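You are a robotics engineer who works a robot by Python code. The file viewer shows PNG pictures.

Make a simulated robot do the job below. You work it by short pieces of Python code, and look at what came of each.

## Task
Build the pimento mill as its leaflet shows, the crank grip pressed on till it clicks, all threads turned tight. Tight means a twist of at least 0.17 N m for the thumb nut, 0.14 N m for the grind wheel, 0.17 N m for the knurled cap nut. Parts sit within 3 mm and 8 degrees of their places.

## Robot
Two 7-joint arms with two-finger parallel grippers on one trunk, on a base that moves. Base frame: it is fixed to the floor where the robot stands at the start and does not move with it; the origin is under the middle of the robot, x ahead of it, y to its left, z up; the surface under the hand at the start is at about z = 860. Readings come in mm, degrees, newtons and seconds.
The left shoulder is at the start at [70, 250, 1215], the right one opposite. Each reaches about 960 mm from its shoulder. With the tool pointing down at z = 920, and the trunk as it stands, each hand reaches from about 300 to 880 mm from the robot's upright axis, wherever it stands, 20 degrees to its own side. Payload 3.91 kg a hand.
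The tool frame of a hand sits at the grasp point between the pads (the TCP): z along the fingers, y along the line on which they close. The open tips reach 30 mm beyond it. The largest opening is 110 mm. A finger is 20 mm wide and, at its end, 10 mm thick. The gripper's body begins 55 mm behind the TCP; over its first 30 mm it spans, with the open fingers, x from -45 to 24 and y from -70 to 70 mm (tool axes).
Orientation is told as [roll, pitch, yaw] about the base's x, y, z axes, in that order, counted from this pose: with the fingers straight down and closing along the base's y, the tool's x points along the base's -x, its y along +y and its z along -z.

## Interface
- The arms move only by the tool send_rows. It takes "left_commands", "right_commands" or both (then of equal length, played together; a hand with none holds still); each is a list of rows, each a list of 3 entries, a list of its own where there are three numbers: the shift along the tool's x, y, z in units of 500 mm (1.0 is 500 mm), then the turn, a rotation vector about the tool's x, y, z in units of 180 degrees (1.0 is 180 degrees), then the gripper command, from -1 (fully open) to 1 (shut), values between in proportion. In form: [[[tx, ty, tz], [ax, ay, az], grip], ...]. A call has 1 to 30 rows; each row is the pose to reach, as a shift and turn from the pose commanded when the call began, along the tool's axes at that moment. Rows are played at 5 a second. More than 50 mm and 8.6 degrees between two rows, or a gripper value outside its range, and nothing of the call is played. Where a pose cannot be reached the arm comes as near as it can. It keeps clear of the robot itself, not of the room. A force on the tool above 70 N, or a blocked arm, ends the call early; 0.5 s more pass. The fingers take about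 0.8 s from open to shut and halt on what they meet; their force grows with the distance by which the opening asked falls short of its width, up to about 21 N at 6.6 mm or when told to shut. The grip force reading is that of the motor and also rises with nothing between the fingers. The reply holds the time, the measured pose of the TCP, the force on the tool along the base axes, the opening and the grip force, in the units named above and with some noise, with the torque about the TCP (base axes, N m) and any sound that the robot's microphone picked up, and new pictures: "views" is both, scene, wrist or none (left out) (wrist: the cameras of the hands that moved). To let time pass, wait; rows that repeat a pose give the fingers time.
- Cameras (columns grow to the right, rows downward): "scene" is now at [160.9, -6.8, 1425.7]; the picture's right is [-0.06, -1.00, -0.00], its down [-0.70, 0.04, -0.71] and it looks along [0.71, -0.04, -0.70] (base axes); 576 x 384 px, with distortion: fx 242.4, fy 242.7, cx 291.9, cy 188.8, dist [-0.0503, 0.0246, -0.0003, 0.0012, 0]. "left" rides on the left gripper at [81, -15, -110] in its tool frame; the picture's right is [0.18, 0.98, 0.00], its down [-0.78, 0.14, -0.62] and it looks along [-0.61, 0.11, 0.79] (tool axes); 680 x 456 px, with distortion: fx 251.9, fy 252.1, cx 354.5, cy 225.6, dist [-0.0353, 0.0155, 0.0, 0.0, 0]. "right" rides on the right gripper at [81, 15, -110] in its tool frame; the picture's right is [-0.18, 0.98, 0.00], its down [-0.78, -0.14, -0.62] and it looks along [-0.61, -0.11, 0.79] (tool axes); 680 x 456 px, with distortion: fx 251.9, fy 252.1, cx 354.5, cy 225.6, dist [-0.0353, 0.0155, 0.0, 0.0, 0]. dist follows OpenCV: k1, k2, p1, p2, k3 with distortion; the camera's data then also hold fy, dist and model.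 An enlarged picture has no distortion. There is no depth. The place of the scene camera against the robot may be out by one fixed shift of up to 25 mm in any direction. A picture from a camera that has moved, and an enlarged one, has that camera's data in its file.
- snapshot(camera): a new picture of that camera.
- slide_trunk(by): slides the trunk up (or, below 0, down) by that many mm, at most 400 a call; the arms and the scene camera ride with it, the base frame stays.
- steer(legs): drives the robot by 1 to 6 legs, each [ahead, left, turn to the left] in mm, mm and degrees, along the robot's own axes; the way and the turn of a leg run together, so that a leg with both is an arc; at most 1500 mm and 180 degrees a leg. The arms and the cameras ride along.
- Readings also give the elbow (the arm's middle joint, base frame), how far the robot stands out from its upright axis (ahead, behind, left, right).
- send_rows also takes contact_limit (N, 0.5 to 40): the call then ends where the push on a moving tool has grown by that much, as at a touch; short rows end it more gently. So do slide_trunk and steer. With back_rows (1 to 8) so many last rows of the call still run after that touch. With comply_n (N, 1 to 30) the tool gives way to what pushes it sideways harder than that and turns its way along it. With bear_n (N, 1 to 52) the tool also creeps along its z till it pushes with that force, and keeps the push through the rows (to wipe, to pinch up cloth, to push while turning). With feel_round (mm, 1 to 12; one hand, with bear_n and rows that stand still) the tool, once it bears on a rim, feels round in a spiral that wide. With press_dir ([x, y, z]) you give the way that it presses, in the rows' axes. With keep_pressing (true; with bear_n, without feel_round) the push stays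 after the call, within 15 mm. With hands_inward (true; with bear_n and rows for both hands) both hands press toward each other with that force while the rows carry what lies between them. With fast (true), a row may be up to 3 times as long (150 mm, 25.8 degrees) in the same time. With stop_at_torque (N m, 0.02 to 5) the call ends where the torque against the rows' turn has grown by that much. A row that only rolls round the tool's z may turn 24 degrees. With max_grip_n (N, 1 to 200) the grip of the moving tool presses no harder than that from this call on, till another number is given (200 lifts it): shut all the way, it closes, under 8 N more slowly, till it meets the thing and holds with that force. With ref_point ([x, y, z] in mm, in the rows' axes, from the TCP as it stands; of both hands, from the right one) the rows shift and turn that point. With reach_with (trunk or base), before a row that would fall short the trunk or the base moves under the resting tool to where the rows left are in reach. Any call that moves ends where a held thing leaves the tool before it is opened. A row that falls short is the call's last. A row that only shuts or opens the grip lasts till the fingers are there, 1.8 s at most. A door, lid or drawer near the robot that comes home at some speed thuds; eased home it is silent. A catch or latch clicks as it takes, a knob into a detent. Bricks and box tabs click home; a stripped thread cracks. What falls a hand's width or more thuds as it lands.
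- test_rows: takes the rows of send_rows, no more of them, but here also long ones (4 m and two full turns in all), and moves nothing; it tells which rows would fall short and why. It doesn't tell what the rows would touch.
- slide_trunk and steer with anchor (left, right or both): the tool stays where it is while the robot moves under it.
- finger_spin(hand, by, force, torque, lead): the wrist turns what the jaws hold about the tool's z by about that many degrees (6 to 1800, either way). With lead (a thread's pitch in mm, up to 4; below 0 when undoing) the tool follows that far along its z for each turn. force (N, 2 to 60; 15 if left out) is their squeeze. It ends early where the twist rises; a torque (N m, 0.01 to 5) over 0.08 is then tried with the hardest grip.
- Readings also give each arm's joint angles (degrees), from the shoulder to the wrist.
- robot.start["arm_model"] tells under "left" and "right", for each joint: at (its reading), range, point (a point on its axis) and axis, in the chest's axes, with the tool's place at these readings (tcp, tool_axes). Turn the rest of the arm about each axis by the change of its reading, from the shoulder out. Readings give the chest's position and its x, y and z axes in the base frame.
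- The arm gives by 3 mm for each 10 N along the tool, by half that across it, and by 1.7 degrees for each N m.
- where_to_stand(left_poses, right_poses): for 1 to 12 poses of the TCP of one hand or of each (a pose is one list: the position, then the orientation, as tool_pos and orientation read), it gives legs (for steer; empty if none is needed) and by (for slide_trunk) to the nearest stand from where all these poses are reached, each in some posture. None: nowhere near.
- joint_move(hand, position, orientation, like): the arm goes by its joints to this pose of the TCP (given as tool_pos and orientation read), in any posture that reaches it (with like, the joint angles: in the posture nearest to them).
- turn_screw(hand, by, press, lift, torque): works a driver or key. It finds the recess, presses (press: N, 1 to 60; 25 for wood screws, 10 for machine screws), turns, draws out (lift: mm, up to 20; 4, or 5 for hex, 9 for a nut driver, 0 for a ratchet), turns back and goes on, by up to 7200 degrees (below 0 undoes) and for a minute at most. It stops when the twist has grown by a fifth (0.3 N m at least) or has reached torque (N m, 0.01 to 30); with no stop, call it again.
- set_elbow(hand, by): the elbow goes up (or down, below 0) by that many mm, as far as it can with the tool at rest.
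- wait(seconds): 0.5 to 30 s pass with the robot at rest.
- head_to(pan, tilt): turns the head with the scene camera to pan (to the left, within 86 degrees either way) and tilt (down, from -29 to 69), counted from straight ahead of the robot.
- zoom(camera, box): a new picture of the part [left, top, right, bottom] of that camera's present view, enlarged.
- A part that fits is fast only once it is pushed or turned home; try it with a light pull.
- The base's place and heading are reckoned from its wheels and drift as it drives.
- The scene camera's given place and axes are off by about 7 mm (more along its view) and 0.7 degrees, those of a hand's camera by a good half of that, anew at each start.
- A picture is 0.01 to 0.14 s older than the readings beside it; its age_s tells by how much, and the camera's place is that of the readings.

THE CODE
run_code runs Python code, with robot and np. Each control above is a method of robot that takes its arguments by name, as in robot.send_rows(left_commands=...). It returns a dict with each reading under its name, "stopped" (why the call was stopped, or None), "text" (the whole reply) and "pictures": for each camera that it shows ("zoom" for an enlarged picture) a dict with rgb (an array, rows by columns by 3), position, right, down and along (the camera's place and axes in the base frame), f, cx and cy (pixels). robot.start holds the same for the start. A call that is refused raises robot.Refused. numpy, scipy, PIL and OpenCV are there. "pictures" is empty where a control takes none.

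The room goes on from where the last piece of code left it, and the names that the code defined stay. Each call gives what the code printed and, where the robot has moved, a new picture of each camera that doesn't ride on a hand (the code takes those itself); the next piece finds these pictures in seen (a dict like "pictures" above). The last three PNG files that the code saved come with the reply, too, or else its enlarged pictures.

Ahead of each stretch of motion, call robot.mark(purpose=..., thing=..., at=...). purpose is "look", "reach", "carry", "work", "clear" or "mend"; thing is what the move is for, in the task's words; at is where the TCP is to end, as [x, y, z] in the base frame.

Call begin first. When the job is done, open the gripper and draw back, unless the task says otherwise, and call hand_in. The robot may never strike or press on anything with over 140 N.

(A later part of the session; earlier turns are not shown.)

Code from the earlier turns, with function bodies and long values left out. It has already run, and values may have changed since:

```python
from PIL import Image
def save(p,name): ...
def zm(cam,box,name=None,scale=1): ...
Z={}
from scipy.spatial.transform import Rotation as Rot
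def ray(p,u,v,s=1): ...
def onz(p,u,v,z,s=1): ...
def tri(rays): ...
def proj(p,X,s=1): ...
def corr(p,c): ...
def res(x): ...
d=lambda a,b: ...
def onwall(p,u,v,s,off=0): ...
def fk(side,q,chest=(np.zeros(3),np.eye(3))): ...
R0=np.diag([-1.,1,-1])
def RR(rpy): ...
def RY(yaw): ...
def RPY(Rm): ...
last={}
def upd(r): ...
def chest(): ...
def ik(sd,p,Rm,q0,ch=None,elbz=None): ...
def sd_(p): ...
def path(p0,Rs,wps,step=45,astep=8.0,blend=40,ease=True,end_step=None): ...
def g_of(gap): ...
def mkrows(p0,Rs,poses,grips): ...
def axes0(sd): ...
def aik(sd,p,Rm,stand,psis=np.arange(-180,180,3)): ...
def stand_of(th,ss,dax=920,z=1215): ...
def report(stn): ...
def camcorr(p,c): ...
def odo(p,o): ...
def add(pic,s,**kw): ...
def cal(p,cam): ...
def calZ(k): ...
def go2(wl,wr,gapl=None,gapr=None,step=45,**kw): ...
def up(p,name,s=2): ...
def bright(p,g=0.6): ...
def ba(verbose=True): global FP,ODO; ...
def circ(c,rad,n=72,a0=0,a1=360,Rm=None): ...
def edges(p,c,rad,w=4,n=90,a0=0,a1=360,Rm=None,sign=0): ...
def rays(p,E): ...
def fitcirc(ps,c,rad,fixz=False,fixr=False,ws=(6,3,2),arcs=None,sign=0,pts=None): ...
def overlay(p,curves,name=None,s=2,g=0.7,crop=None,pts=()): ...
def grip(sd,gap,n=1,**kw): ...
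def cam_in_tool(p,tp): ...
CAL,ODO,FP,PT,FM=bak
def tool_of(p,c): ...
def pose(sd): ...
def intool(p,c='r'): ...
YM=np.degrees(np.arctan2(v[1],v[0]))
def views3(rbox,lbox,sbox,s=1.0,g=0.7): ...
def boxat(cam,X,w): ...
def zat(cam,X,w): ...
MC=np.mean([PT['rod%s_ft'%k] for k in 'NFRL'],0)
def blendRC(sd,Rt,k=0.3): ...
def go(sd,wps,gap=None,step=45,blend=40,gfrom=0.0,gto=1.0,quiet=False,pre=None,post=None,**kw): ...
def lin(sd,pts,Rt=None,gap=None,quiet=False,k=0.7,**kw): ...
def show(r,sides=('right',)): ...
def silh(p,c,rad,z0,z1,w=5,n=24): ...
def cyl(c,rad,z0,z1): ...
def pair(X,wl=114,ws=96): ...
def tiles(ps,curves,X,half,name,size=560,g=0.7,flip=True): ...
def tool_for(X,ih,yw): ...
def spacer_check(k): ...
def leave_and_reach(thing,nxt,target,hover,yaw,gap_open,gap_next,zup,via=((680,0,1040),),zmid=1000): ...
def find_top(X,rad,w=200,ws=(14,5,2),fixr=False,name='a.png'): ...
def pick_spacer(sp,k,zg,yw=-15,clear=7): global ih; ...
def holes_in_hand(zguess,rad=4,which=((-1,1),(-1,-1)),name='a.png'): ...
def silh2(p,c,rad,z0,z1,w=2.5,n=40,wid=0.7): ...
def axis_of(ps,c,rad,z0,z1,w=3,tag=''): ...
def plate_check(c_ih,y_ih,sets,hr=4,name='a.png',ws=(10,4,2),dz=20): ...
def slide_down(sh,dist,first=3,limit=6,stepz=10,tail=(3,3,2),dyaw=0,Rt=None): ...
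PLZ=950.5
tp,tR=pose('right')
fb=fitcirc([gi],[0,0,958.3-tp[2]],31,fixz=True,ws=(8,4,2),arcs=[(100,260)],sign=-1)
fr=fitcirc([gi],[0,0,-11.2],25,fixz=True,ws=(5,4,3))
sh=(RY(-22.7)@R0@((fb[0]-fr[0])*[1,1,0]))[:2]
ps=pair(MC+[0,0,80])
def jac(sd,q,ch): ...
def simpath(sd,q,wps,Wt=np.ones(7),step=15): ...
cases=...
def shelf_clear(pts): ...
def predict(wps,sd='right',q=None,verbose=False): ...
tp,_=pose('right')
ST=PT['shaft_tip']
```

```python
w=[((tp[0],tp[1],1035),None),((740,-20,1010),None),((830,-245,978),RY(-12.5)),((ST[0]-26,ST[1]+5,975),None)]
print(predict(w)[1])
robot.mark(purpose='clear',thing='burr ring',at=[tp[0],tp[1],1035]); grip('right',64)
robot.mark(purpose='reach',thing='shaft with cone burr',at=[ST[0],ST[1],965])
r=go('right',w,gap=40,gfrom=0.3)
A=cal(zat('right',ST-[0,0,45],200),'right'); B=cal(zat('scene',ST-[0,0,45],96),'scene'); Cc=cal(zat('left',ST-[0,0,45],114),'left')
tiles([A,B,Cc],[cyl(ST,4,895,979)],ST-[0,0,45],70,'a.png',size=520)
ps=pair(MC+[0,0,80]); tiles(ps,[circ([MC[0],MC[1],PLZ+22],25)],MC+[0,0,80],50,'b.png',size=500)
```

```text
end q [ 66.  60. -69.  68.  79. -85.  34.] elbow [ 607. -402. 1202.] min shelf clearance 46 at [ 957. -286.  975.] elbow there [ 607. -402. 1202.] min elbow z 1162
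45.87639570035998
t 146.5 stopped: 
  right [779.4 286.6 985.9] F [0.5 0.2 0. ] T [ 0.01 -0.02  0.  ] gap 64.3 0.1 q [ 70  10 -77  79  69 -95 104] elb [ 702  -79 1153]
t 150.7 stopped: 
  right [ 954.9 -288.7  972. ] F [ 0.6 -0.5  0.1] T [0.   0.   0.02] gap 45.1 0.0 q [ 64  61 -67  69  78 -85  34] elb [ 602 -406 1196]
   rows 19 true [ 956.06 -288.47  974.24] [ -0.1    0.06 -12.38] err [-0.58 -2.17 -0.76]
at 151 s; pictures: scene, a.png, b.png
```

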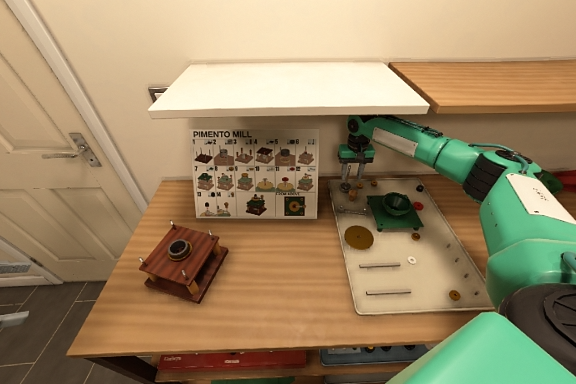

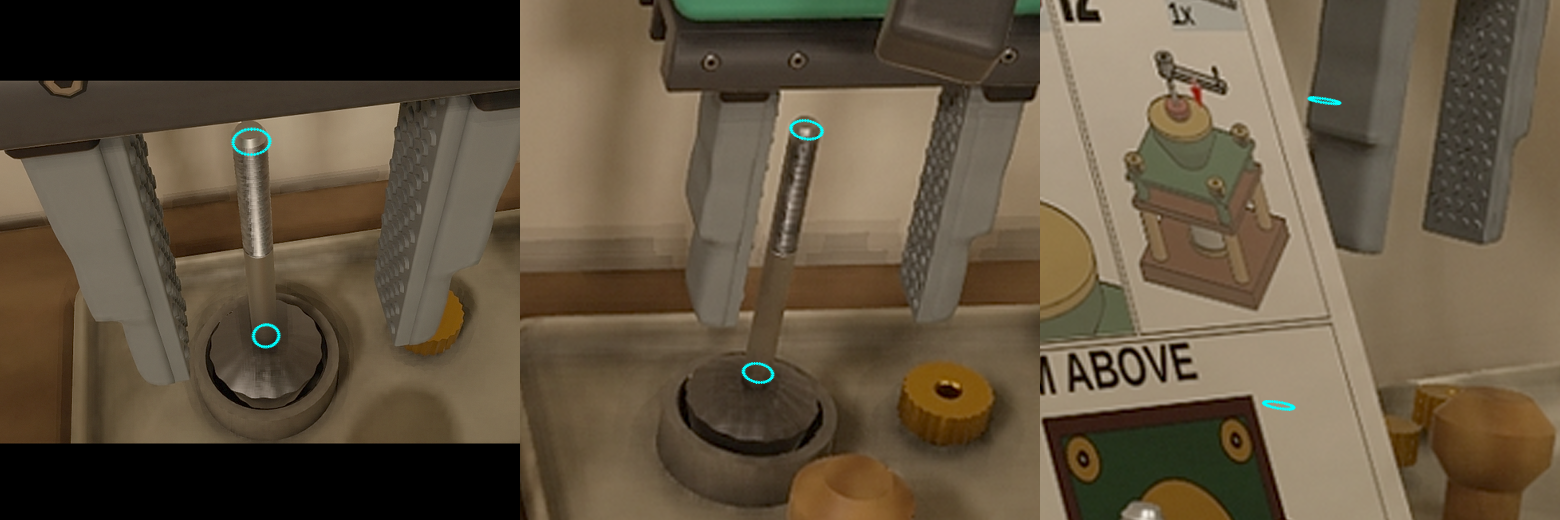

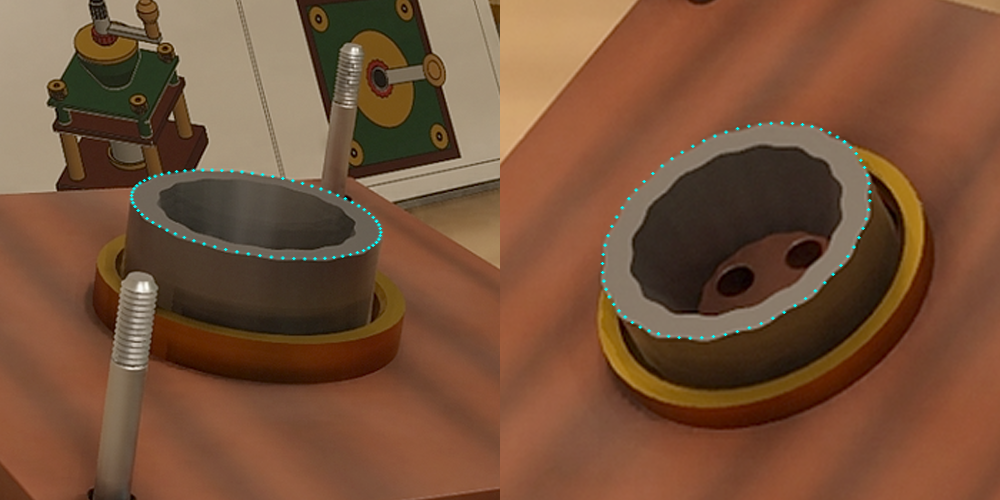

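```python
PS=[A,B,calZ('l1'),calZ('r7'),calZ('t4')]
lo=axis_of(PS,ST+[.5,-.5,0],4,902,925,w=3.5,tag='lo'); hi=axis_of([A,B,calZ('l1'),calZ('t4')],ST,4,950,975,w=3.5,tag='hi'); print(lo,hi)
print(axis_of([calZ('r7')],ST,4,930,945,w=3.5,tag='mid r7'))
tiles([A,calZ('l1'),calZ('r7')],[cyl(lo,4,902,925),cyl(hi,4,950,975)],ST-[0,0,45],70,'a.png',size=520)
A2=cal(zat('right',ST-[0,0,95],114),'right'); overlay(A2,[],'b.png',s=1.5)
```

```text
lo off 0.66 q 6.7
   lo off 0.43 q 8.3
   lo off 0.01 q 3.9
   lo off 0.43 q 3.8
   lo off 0.54 q 5.2
   hi off 0.36 q 6.0
   hi off 0.29 q 8.4
   hi off -0.04 q 20.4
   hi off 0.38 q 9.0
[ 982.96 -291.19] [ 982.14 -290.69]
   mid r7 off -0.36 q 9.9
[ 982.91 -291.54]
at 151 s; pictures: a.png, b.png
```

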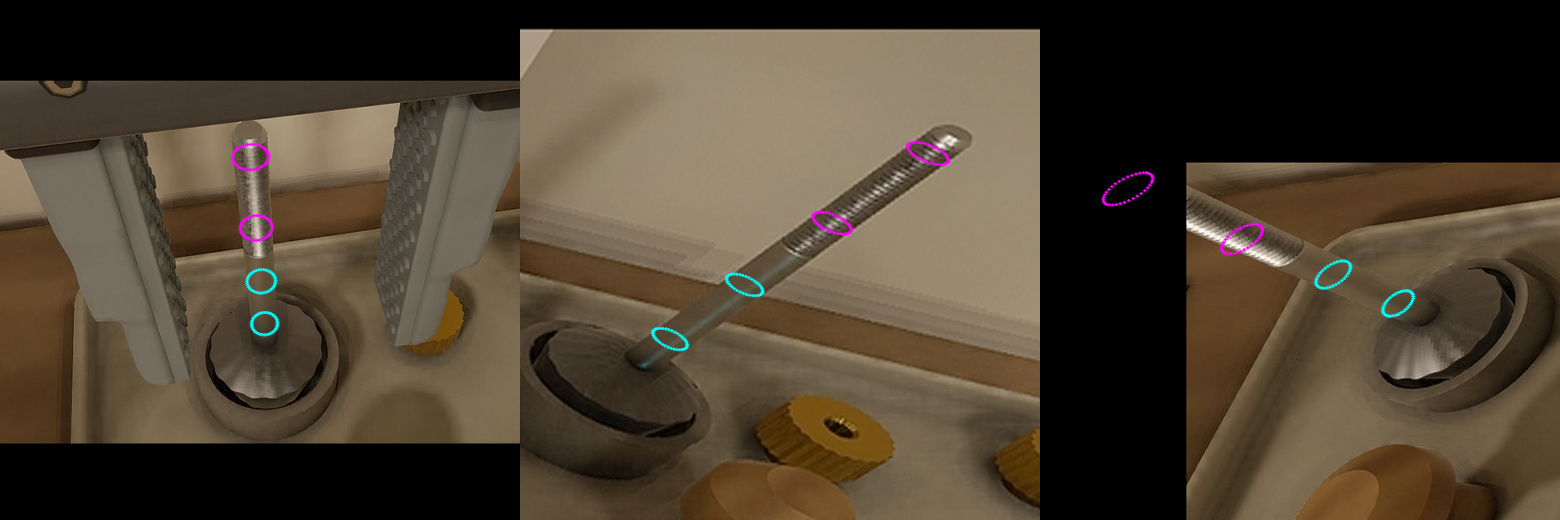

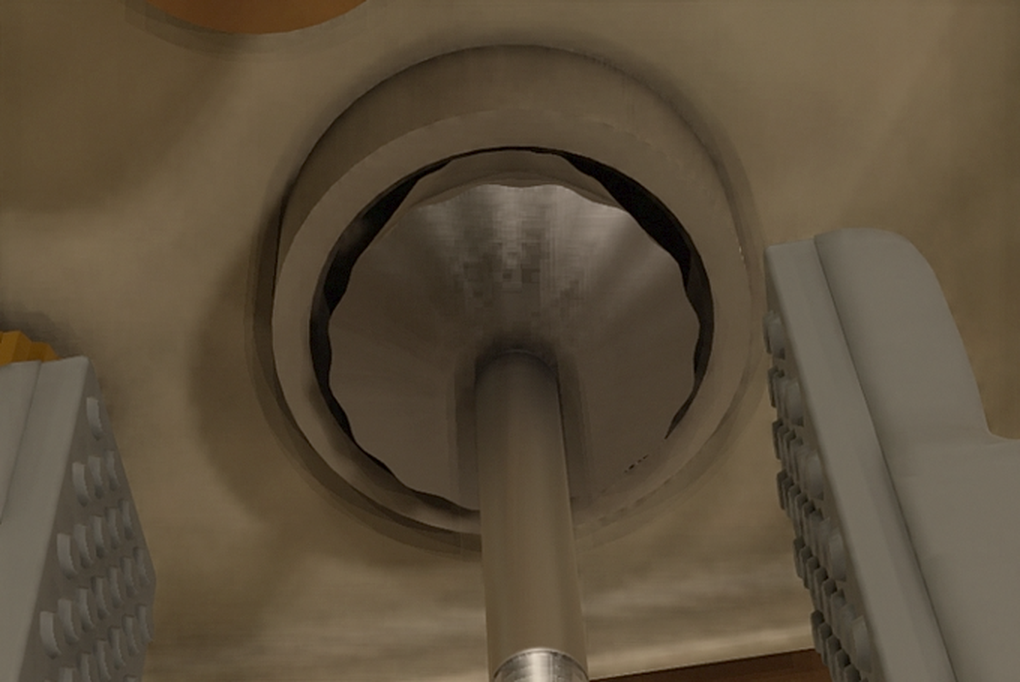

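```python
r=go('right',[((982.5,-291.0,966),RY(-12.5))],step=15,gap=30,post=(None,4))
assert 4<r['right_finger_gap']<9
g0=zm('right',[290,120,450,280]); p0,_=pose('right')
robot.mark(purpose='carry',thing='shaft with cone burr',at=[MC[0],MC[1],1052])
w=[((p0[0],p0[1],1018),None),((800,-235,1022),None),((700,-30,1085),None),((MC[0]-10,MC[1]-40,1098),RY(YM+8)),((MC[0],MC[1],1095),None),((MC[0],MC[1],1080),None)]
predict(w)
overlay(cal(g0,'right'),[],'a.png',s=1.5)
```

```text
t 152.9 stopped: 
  right [ 982.2 -289.9  961.7] F [ 0.  -0.1 -0.3] T [-0.01  0.    0.  ] gap 7.7 21.4 q [ 66  57 -69  61  78 -84  30] elb [ 622 -386 1197]
   rows 8 true [ 981.99 -290.29  964.3 ] [ -0.22  -0.17 -12.44] err [-0.51  0.71 -1.7 ]
end q [  78.   10.  -75.   80.   76. -101.  105.] elbow [ 714.  -74. 1207.] min shelf clearance 15 at [ 764. -161. 1045.] elbow there [ 547. -461. 1232.] min elbow z 1198
at 153 s; pictures: scene, a.png
```

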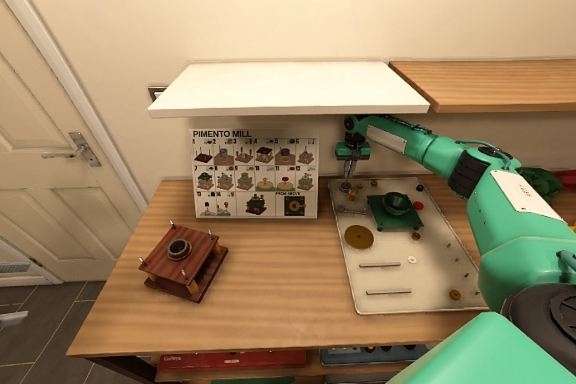

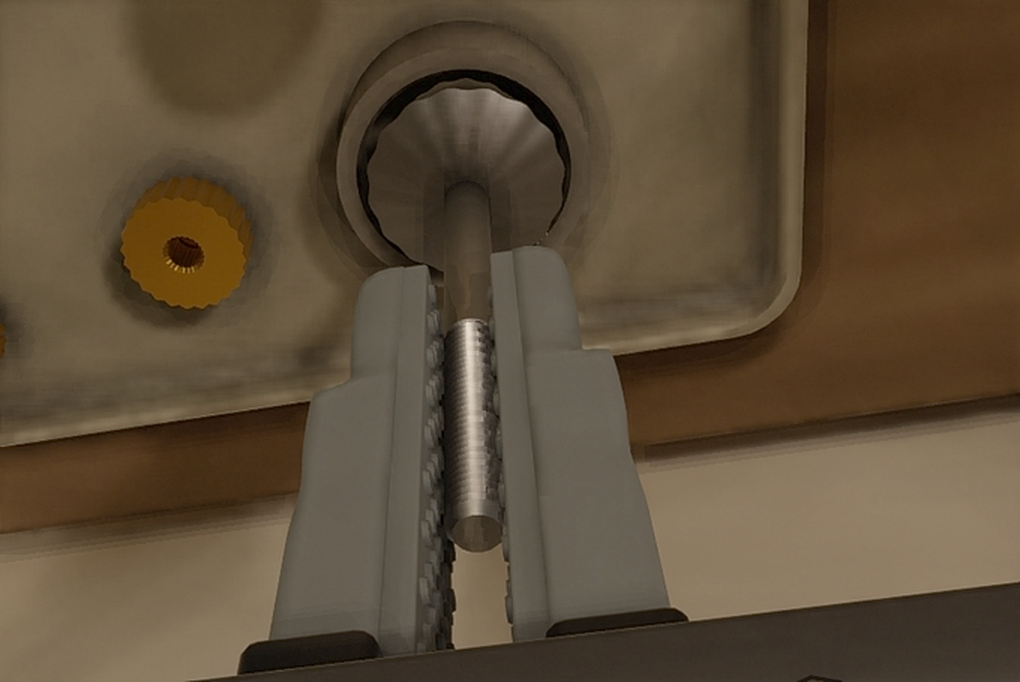

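```python
w=[((p0[0],p0[1],1017),None),((800,-235,1018),None),((685,-140,1025),None),((700,90,1095),None),((MC[0],MC[1],1095),RY(YM+8)),((MC[0],MC[1],1077),None)]
_,cl=predict(w); assert cl>15
r=go('right',w,step=34,blend=35)
tp,tR=pose('right')
g1=zm('right',[290,120,450,280]); Image.fromarray(np.hstack([bright(g0),bright(g1)])).save('b.png')
ps=pair(MC+[0,0,125]); 
lo=axis_of(ps,tp,4,tp[2]-68,tp[2]-55,w=3.5,tag='lo'); hi=axis_of(ps,tp,4,tp[2]-48,tp[2]-35,w=3.5,tag='hi')
fr=fitcirc(ps,[MC[0],MC[1],972.5],25,fixz=True,ws=(5,4,3)); print(lo,hi,fr)
tiles(ps,[cyl(lo,4,tp[2]-68,tp[2]-55),circ(*fr[:2])],MC+[0,0,125],60,'a.png',size=700)
```

```text
end q [  78.   10.  -75.   80.   75. -101.  105.] elbow [ 713.  -74. 1204.] min shelf clearance 22 at [ 959. -283. 1017.] elbow there [ 609. -406. 1216.] min elbow z 1194
t 159.7 stopped: 
  right [ 780.9  285.7 1078.6] F [ 0.8  0.6 -2.5] T [0.02 0.   0.01] gap 7.7 21.0 q [ 80  11 -77  81  78 -99 106] elb [ 717  -82 1217]
   rows 28 true [ 782.46  285.75 1081.2 ] [  0.14   0.19 -22.9 ] err [1.98 0.72 4.2 ]
   lo off 1.29 q 5.7
   lo off -1.10 q 5.9
   hi off 1.30 q 7.2
   hi off -1.18 q 3.2
[784.11 285.31] [784.15 285.24] (array([780.52, 285.08, 972.5 ]), np.float64(25.19226309099005), 0.553, 139)
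at 160 s; pictures: scene, b.png, a.png
```

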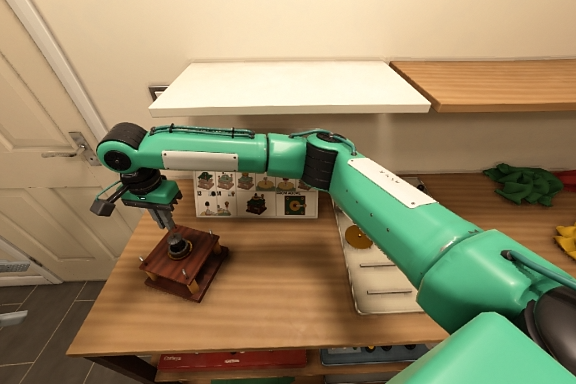

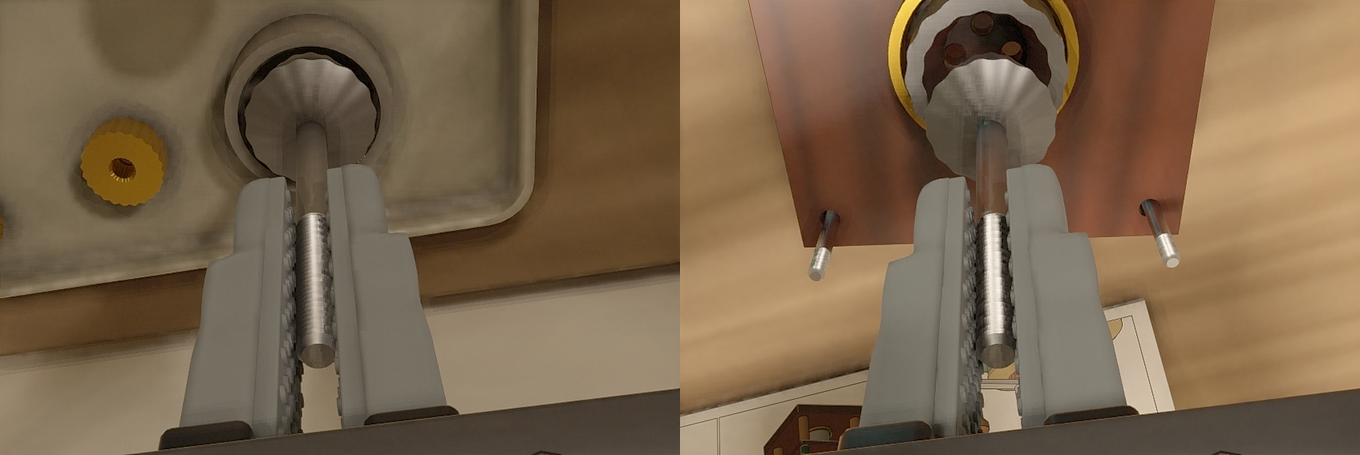

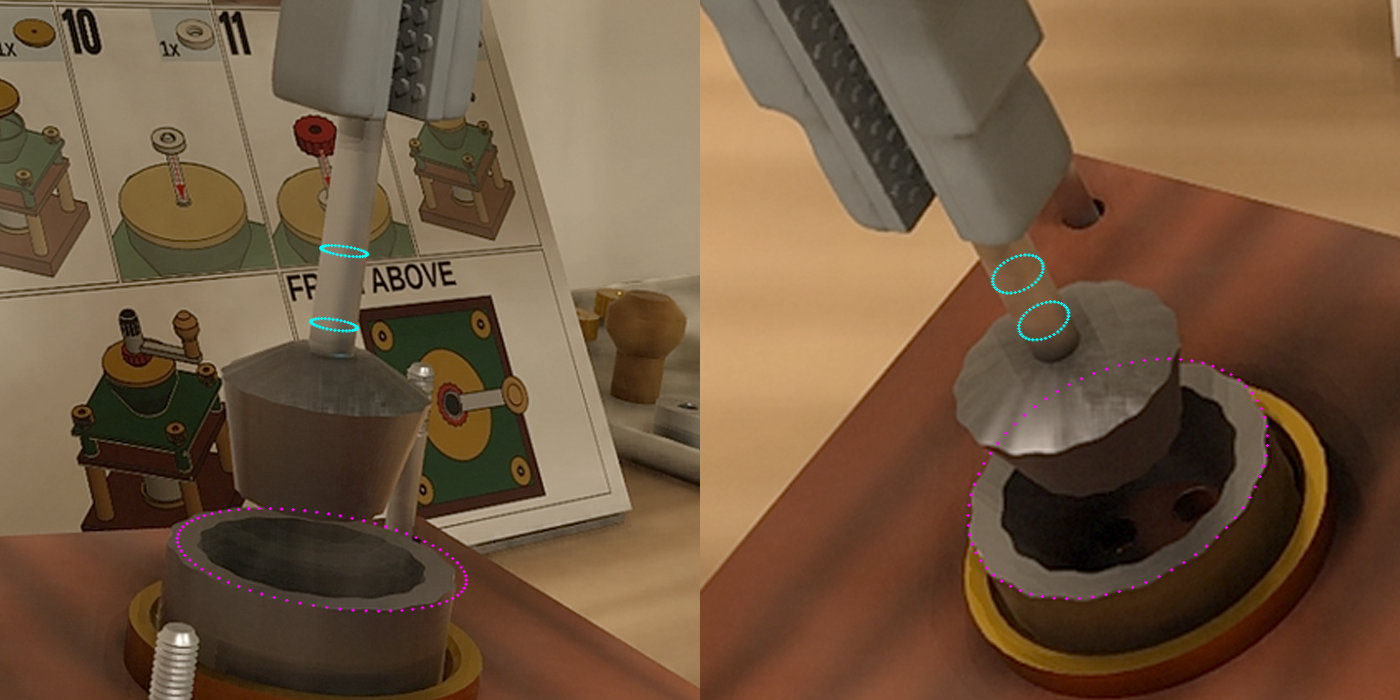

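```python
def rel(ps,part,targ,w=3.5):
    """part, targ: (xy guess, radius, z0, z1). shift that brings the part over the target, from each picture by itself"""
    A_=[];b_=[]
    for p in ps:
        oa,la,qa=silh2(p,part[0],*part[1:],w=w); ob,lb,qb=silh2(p,targ[0],*targ[1:],w=w)
        e=(np.array(targ[0])[:2]+ob*lb[:2]-np.array(part[0])[:2]-oa*la[:2])@lb[:2]
        print('   part %.2f (q %.1f) target %.2f (q %.1f) need %.2f'%(oa,qa,ob,qb,e)); A_.append(lb[:2]); b_.append(e)
    x=np.linalg.lstsq(np.array(A_),np.array(b_),rcond=None)[0]; print('   shift',x); return x
sh=rel(ps,(tp,4,tp[2]-68,tp[2]-50),(MC,24.8,962,971))
assert np.linalg.norm(sh-[-1.7,0.67])<1.0
r=slide_down(sh,31,first=4,limit=5,stepz=8,tail=(3,3,3))
ps=pair(MC+[0,0,110]); tiles(ps,[],MC+[0,0,110],60,'a.png',size=600)
```

```text
part 1.29 (q 6.8) target 1.99 (q 4.0) need -1.39
   part -1.12 (q 6.9) target 0.05 (q 4.5) need 1.36
   shift [-1.85  0.64]
t 161.7 stopped: 
  right [ 780.   284.1 1045.5] F [0.8 0.6 1.6] T [ 0.03 -0.06 -0.02] gap 7.7 21.4 q [ 77  11 -78  81  76 -96 106] elb [ 715  -80 1198]
   true [ 779.16  285.33 1048.74] [  0.32   0.06 -22.84]
   went 32.462141710750984
at 162 s; pictures: scene, a.png
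```

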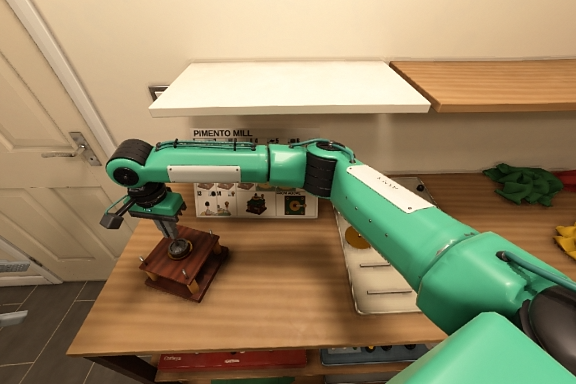

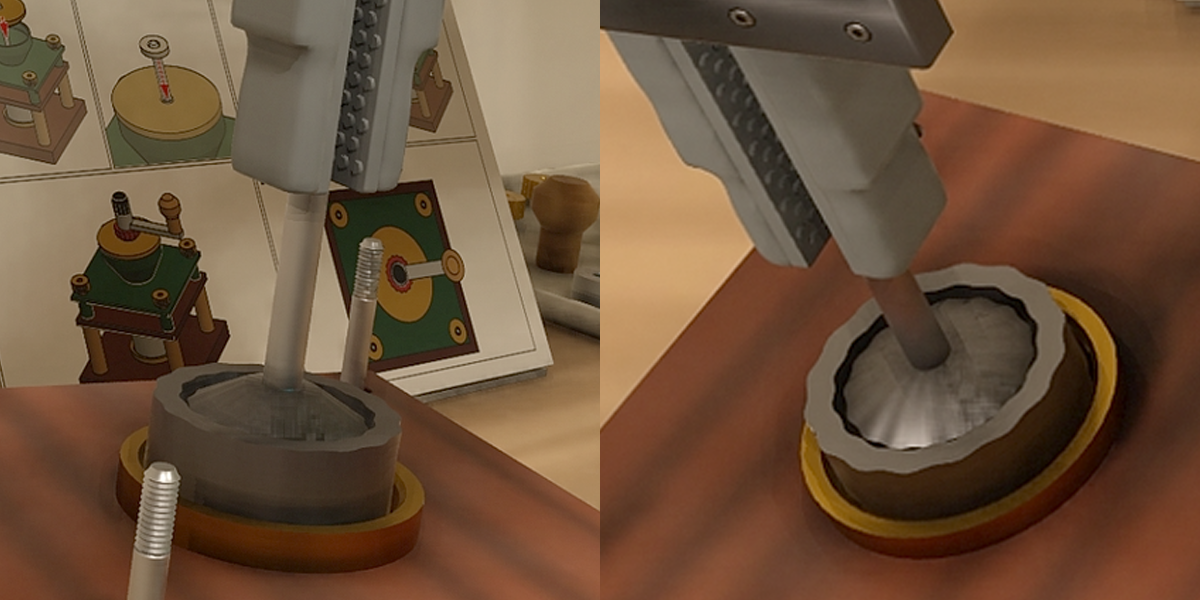

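```python
HC=np.mean([PT[k] for k in('hhNL','hhNR','hhFL','hhFR')],0) if 'hhFR' in PT else (PT['hhNR']+PT['hhFL'])/2
v=PT['hhFL']-PT['hhNL']; YH=np.degrees(np.arctan2(v[1],v[0])); print(HC,YH)
t4=calZ('t4'); Er=np.array([(583,425),(620,392),(680,380),(750,398),(805,440),(832,492),(815,535),(770,553),(715,553),(650,530),(598,485)])/2-0.25
for z in(925,930,935): print(fitcirc([t4],HC*[1,1,0]+[0,0,z],40,fixz=True,pts=[Er]))
tp,_=pose('right'); bk=np.array([-np.cos(np.radians(23)),np.sin(np.radians(23)),0])
w=[(tp+bk*50+[0,0,25],None),((700,100,1065),None),((700,-150,1020),None),((HC[0],HC[1],1000),RY(YH)),((HC[0],HC[1],975),None)]
_,cl=predict(w); assert cl>15
robot.mark(purpose='clear',thing='shaft with cone burr',at=[float(v) for v in w[0][0]]); grip('right',44)
robot.mark(purpose='reach',thing='hopper',at=[HC[0],HC[1],942])
r=go('right',w,gap=104,gfrom=0.2,gto=0.7,blend=30)
Z['r14']=robot.snapshot(camera='right')['pictures']['right']; up(Z['r14'],'a.png')
ps=pair(MC+[0,0,130]); lo=axis_of(ps,MC,4,982,1000,w=3.5,tag='lo'); hi=axis_of(ps,MC,4,1035,1058,w=3.5,tag='hi'); print(lo,hi)
tiles(ps,[cyl(lo,4,982,1000),cyl(hi,4,1035,1064)],MC+[0,0,130],70,'b.png',size=600)
```

```text
[ 815.75 -394.87  892.55] -12.326749739113424
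(array([ 821.75, -402.36,  925.  ]), np.float64(45.116548087747574), 0.079, 11)
(array([ 817.74, -398.17,  930.  ]), np.float64(44.72796754428245), 0.078, 11)
(array([ 813.73, -393.99,  935.  ]), np.float64(44.33938810096634), 0.077, 11)
end q [ 60.  86. -76.  91.  88. -75.  33.] elbow [ 475. -501. 1263.] min shelf clearance 29 at [ 808. -378. 1001.] elbow there [ 468. -504. 1270.] min elbow z 1194
t 162.2 stopped: 
  right [ 780.4  286.8 1044.3] F [ 0.1 -0.3  1. ] T [ 0.    0.01 -0.01] gap 43.3 0.1 q [ 77  11 -78  81  76 -96 106] elb [ 712  -81 1197]
t 167.6 stopped: 
  right [ 815.6 -392.5  969.6] F [ 0.4  0.  -0.2] T [-0.01  0.01 -0.01] gap 103.9 0.1 q [ 55  86 -71  92  87 -74  34] elb [ 470 -502 1265]
   rows 21 true [ 815.6  -393.19  971.76] [  0.1   -0.06 -12.48] err [-0.15  1.68 -3.24]
   lo off 0.54 q 32.2
   lo off 0.27 q 10.1
   hi off 0.42 q 2.5
   hi off 0.27 q 5.1
[780.85 285.5 ] [780.74 285.46]
at 168 s; pictures: scene, a.png, b.png
```

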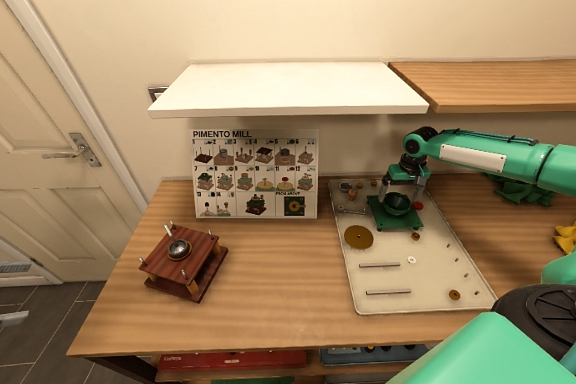

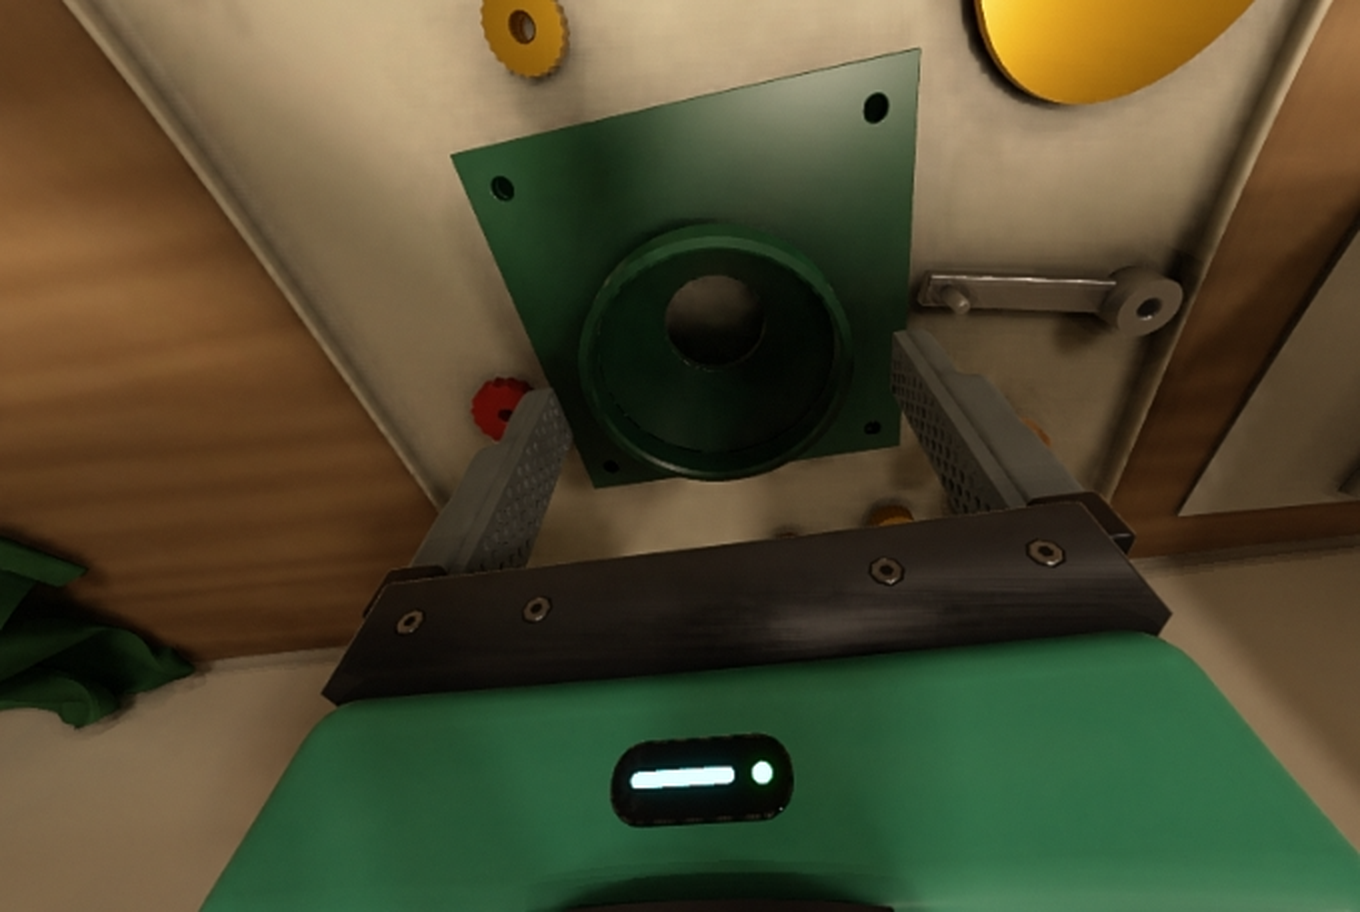

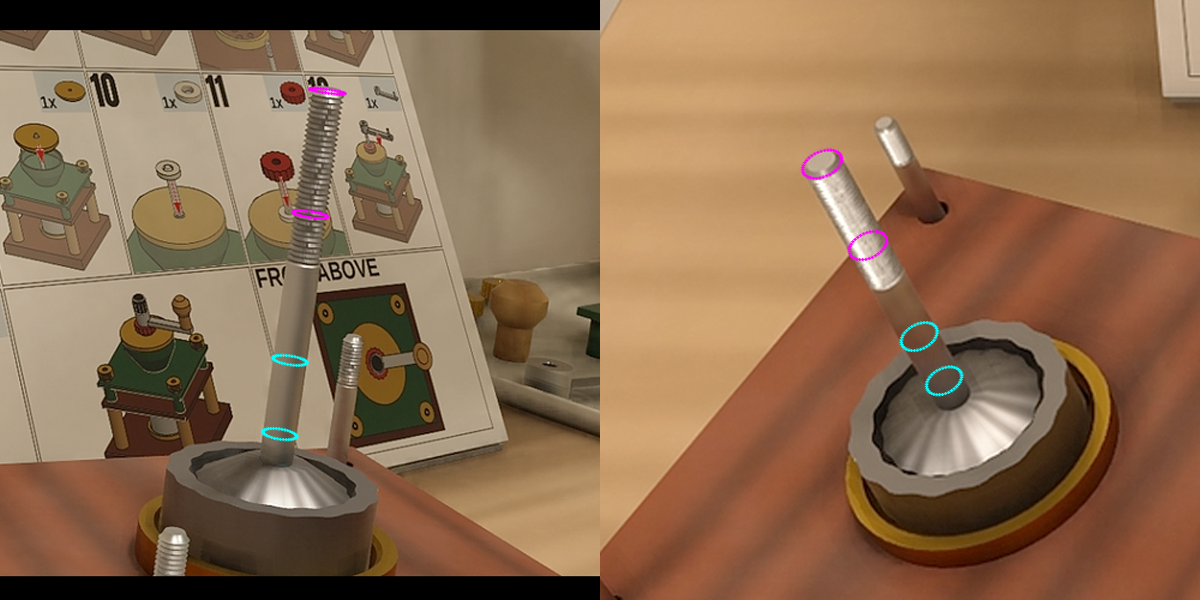

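```python
tp,tR=pose('right')
c_,y_=holes_in_hand(892.5-tp[2],rad=3.9)
HCw=tp+tR@R0@c_; yh=RPY(tR)[2]+y_; print(HCw,yh)
A=cal(zm('right',[270,90,450,260]),'right'); overlay(A,[circ(HCw+[0,0,40.3],44.5),circ(HCw+[0,0,30.3],44.5)],'b.png',s=1.8,g=0.55)
```

```text
hole (array([-61.89,  59.99, -79.26]), np.float64(4.100908617432119), 0.049, 89)
  hole (array([-61.28, -64.14, -79.26]), np.float64(3.8805545099019683), 0.037, 90)
  centre in hand [  0.3   -1.75 -78.84] yaw 0.28012878266202923
[ 815.63 -394.84  892.91] -12.195689476750038
at 168 s; pictures: a.png, b.png
```

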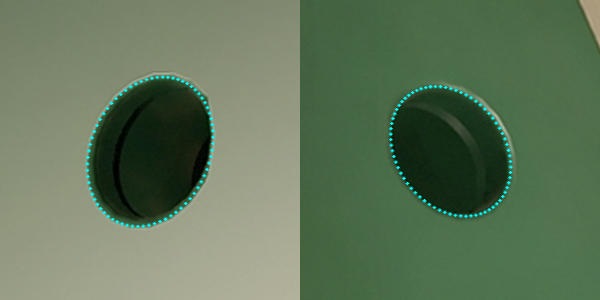

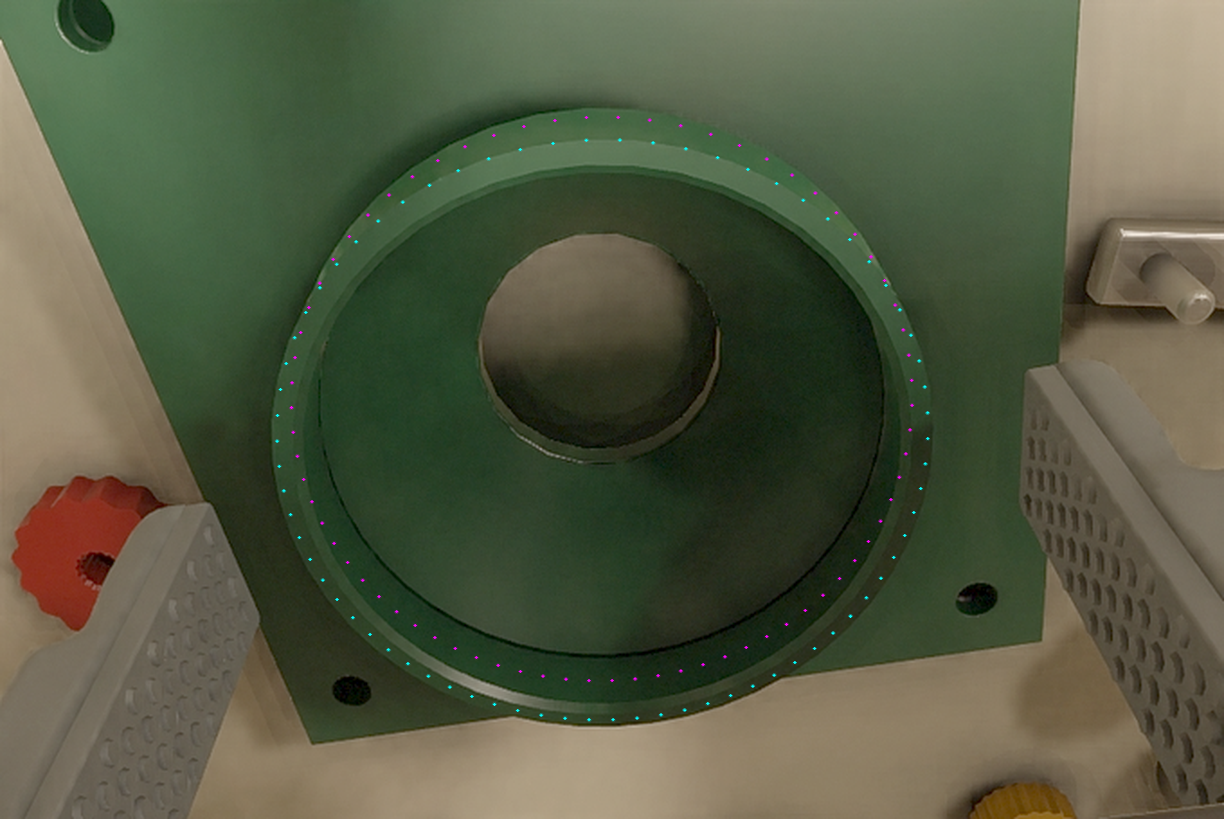

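```python
r=go('right',[((HCw[0],HCw[1],958),RY(yh)),((HCw[0],HCw[1],941),None)],step=18,blend=8,post=(None,4))
assert 85<r['right_finger_gap']<93
c0,y0=holes_in_hand(-48,rad=3.9)
robot.mark(purpose='carry',thing='hopper',at=[MC[0],MC[1],1026])
p0,_=pose('right')
r=go('right',[((p0[0],p0[1],990),None)],step=22)
c1,y1=holes_in_hand(-48,rad=3.9)
up(zm('scene',[340,150,450,250]),'b.png',2); up(zat('left',(815,-395,930),114),'c.png',1.5)
```

```text
t 169.7 stopped: 
  right [ 815.9 -393.1  938.9] F [-1.7 -0.6  0.9] T [-0.03 -0.07  0.01] gap 89.9 20.7 q [ 53  84 -72  90  87 -71  33] elb [ 481 -500 1255]
   rows 8 true [ 814.97 -395.55  943.22] [  0.07   0.11 -12.46] err [-0.65 -0.7   2.22]
  hole (array([-61.87,  61.61, -48.  ]), np.float64(4.026336403029611), 0.056, 89)
  hole (array([-61.26, -61.96, -48.  ]), np.float64(3.8654980922343727), 0.044, 90)
  centre in hand [  0.41   0.11 -48.36] yaw 0.28275670283626625
t 171.2 stopped: 
  right [ 816.  -394.4  986.3] F [-0.4  0.3 -3.5] T [-0.02 -0.02  0.02] gap 89.9 21.1 q [ 55  86 -69  92  88 -76  33] elb [ 468 -504 1264]
   rows 5 true [ 815.1  -395.26  988.37] [  0.13   0.14 -12.57] err [ 0.12  0.29 -1.63]
  hole (array([-61.9 ,  61.48, -48.  ]), np.float64(4.122362472992585), 0.035, 90)
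  hole (array([-61.26, -61.95, -48.  ]), np.float64(3.8606994163429174), 0.045, 87)
  centre in hand [  0.41   0.05 -48.52] yaw 0.2957079706731473
at 171 s; pictures: scene, a.png, b.png, c.png
```

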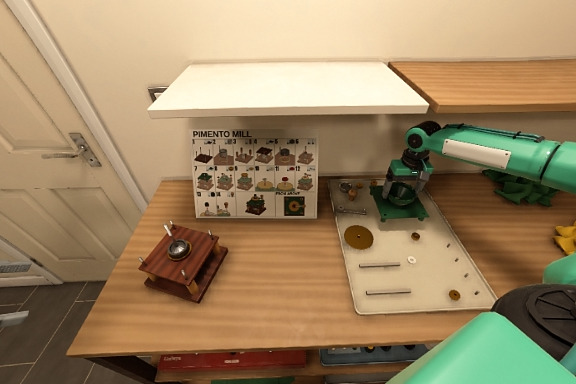

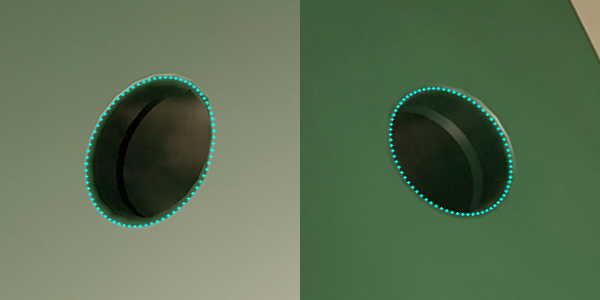

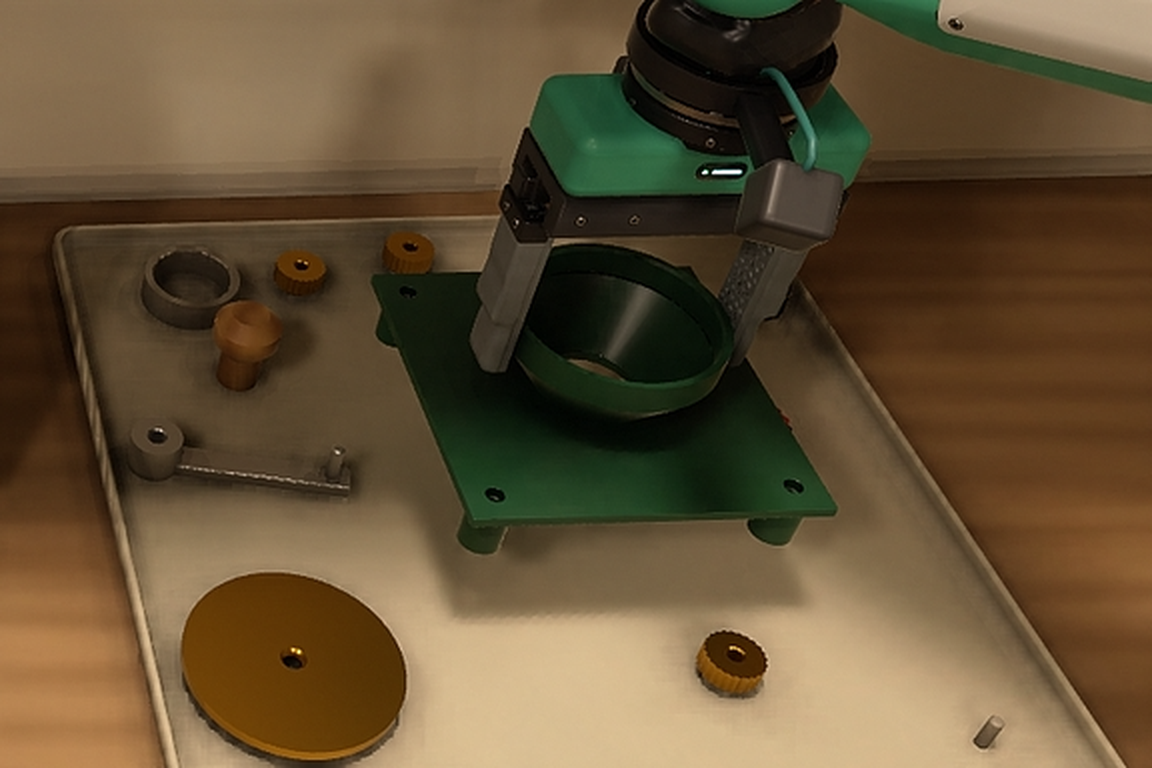

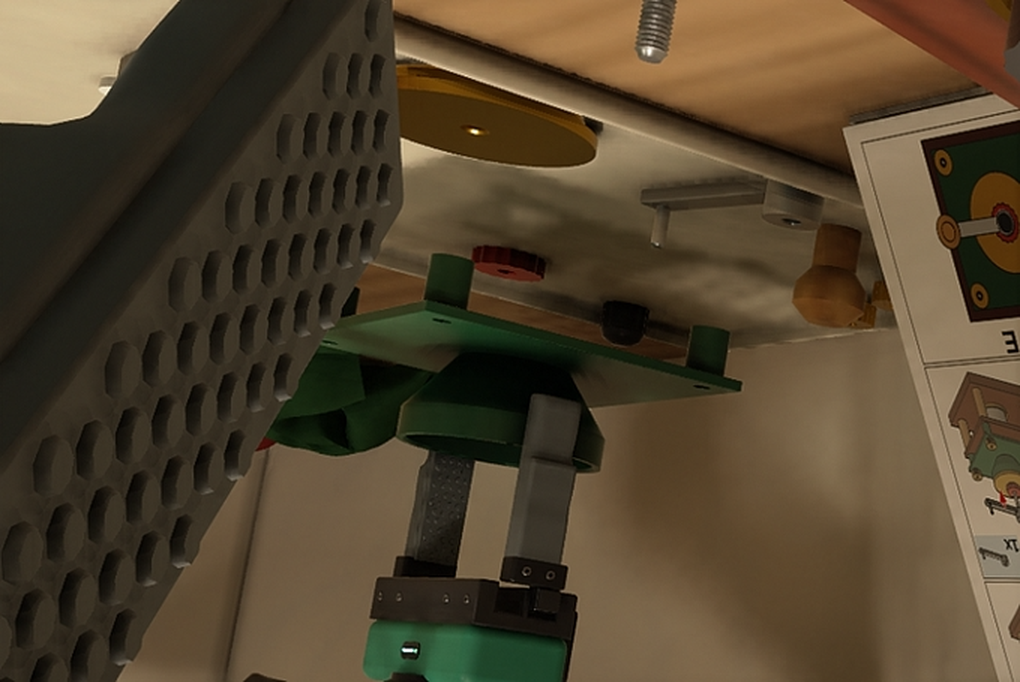

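```python
yt=YM+0.1-y1
w=[((690,-250,1010),None),((675,-40,1090),None),((715,150,1143),RY(yt)),((MC[0],MC[1],1143),None),((MC[0],MC[1],1070),None)]
_,cl=predict(w); assert cl>15
r=go('right',w,step=32,blend=30)
c2,y2=holes_in_hand(-48,rad=3.9)
ps=pair(MC+[0,0,125],170,120); tiles(ps,[],MC+[0,0,125],120,'b.png',size=700)
```

```text
end q [  77.   10.  -75.   80.   75. -100.  113.] elbow [ 712.  -74. 1200.] min shelf clearance 32 at [ 740.  202. 1143.] elbow there [ 720. -150. 1222.] min elbow z 1200
t 175.6 stopped: stopped in row 21 (right hand): the arm was blocked; the commanded pose is now the measured one
  right [ 704.2  105.8 1126.8] F [ 0.  -0.7 -4.9] T [ 0.03  0.01 -0.02] gap 89.9 20.4 q [  83   37  -77  116   89 -101  120] elb [ 702 -260 1254]
  >> the right forearm leant on something, up to 27 N | stops so far: 1
   rows 29 true [ 703.95  105.34 1131.31] [ -0.54   0.03 -26.32] err [ -76.53 -179.7    61.31]
  hole (array([-61.79,  61.54, -48.  ]), np.float64(3.919073552181582), 0.059, 88)
  hole (array([-61.31, -62.05, -48.  ]), np.float64(3.9567379583229547), 0.048, 88)
  centre in hand [  0.42  -0.04 -48.34] yaw 0.22052737010714596
at 176 s; pictures: scene, a.png, b.png
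```

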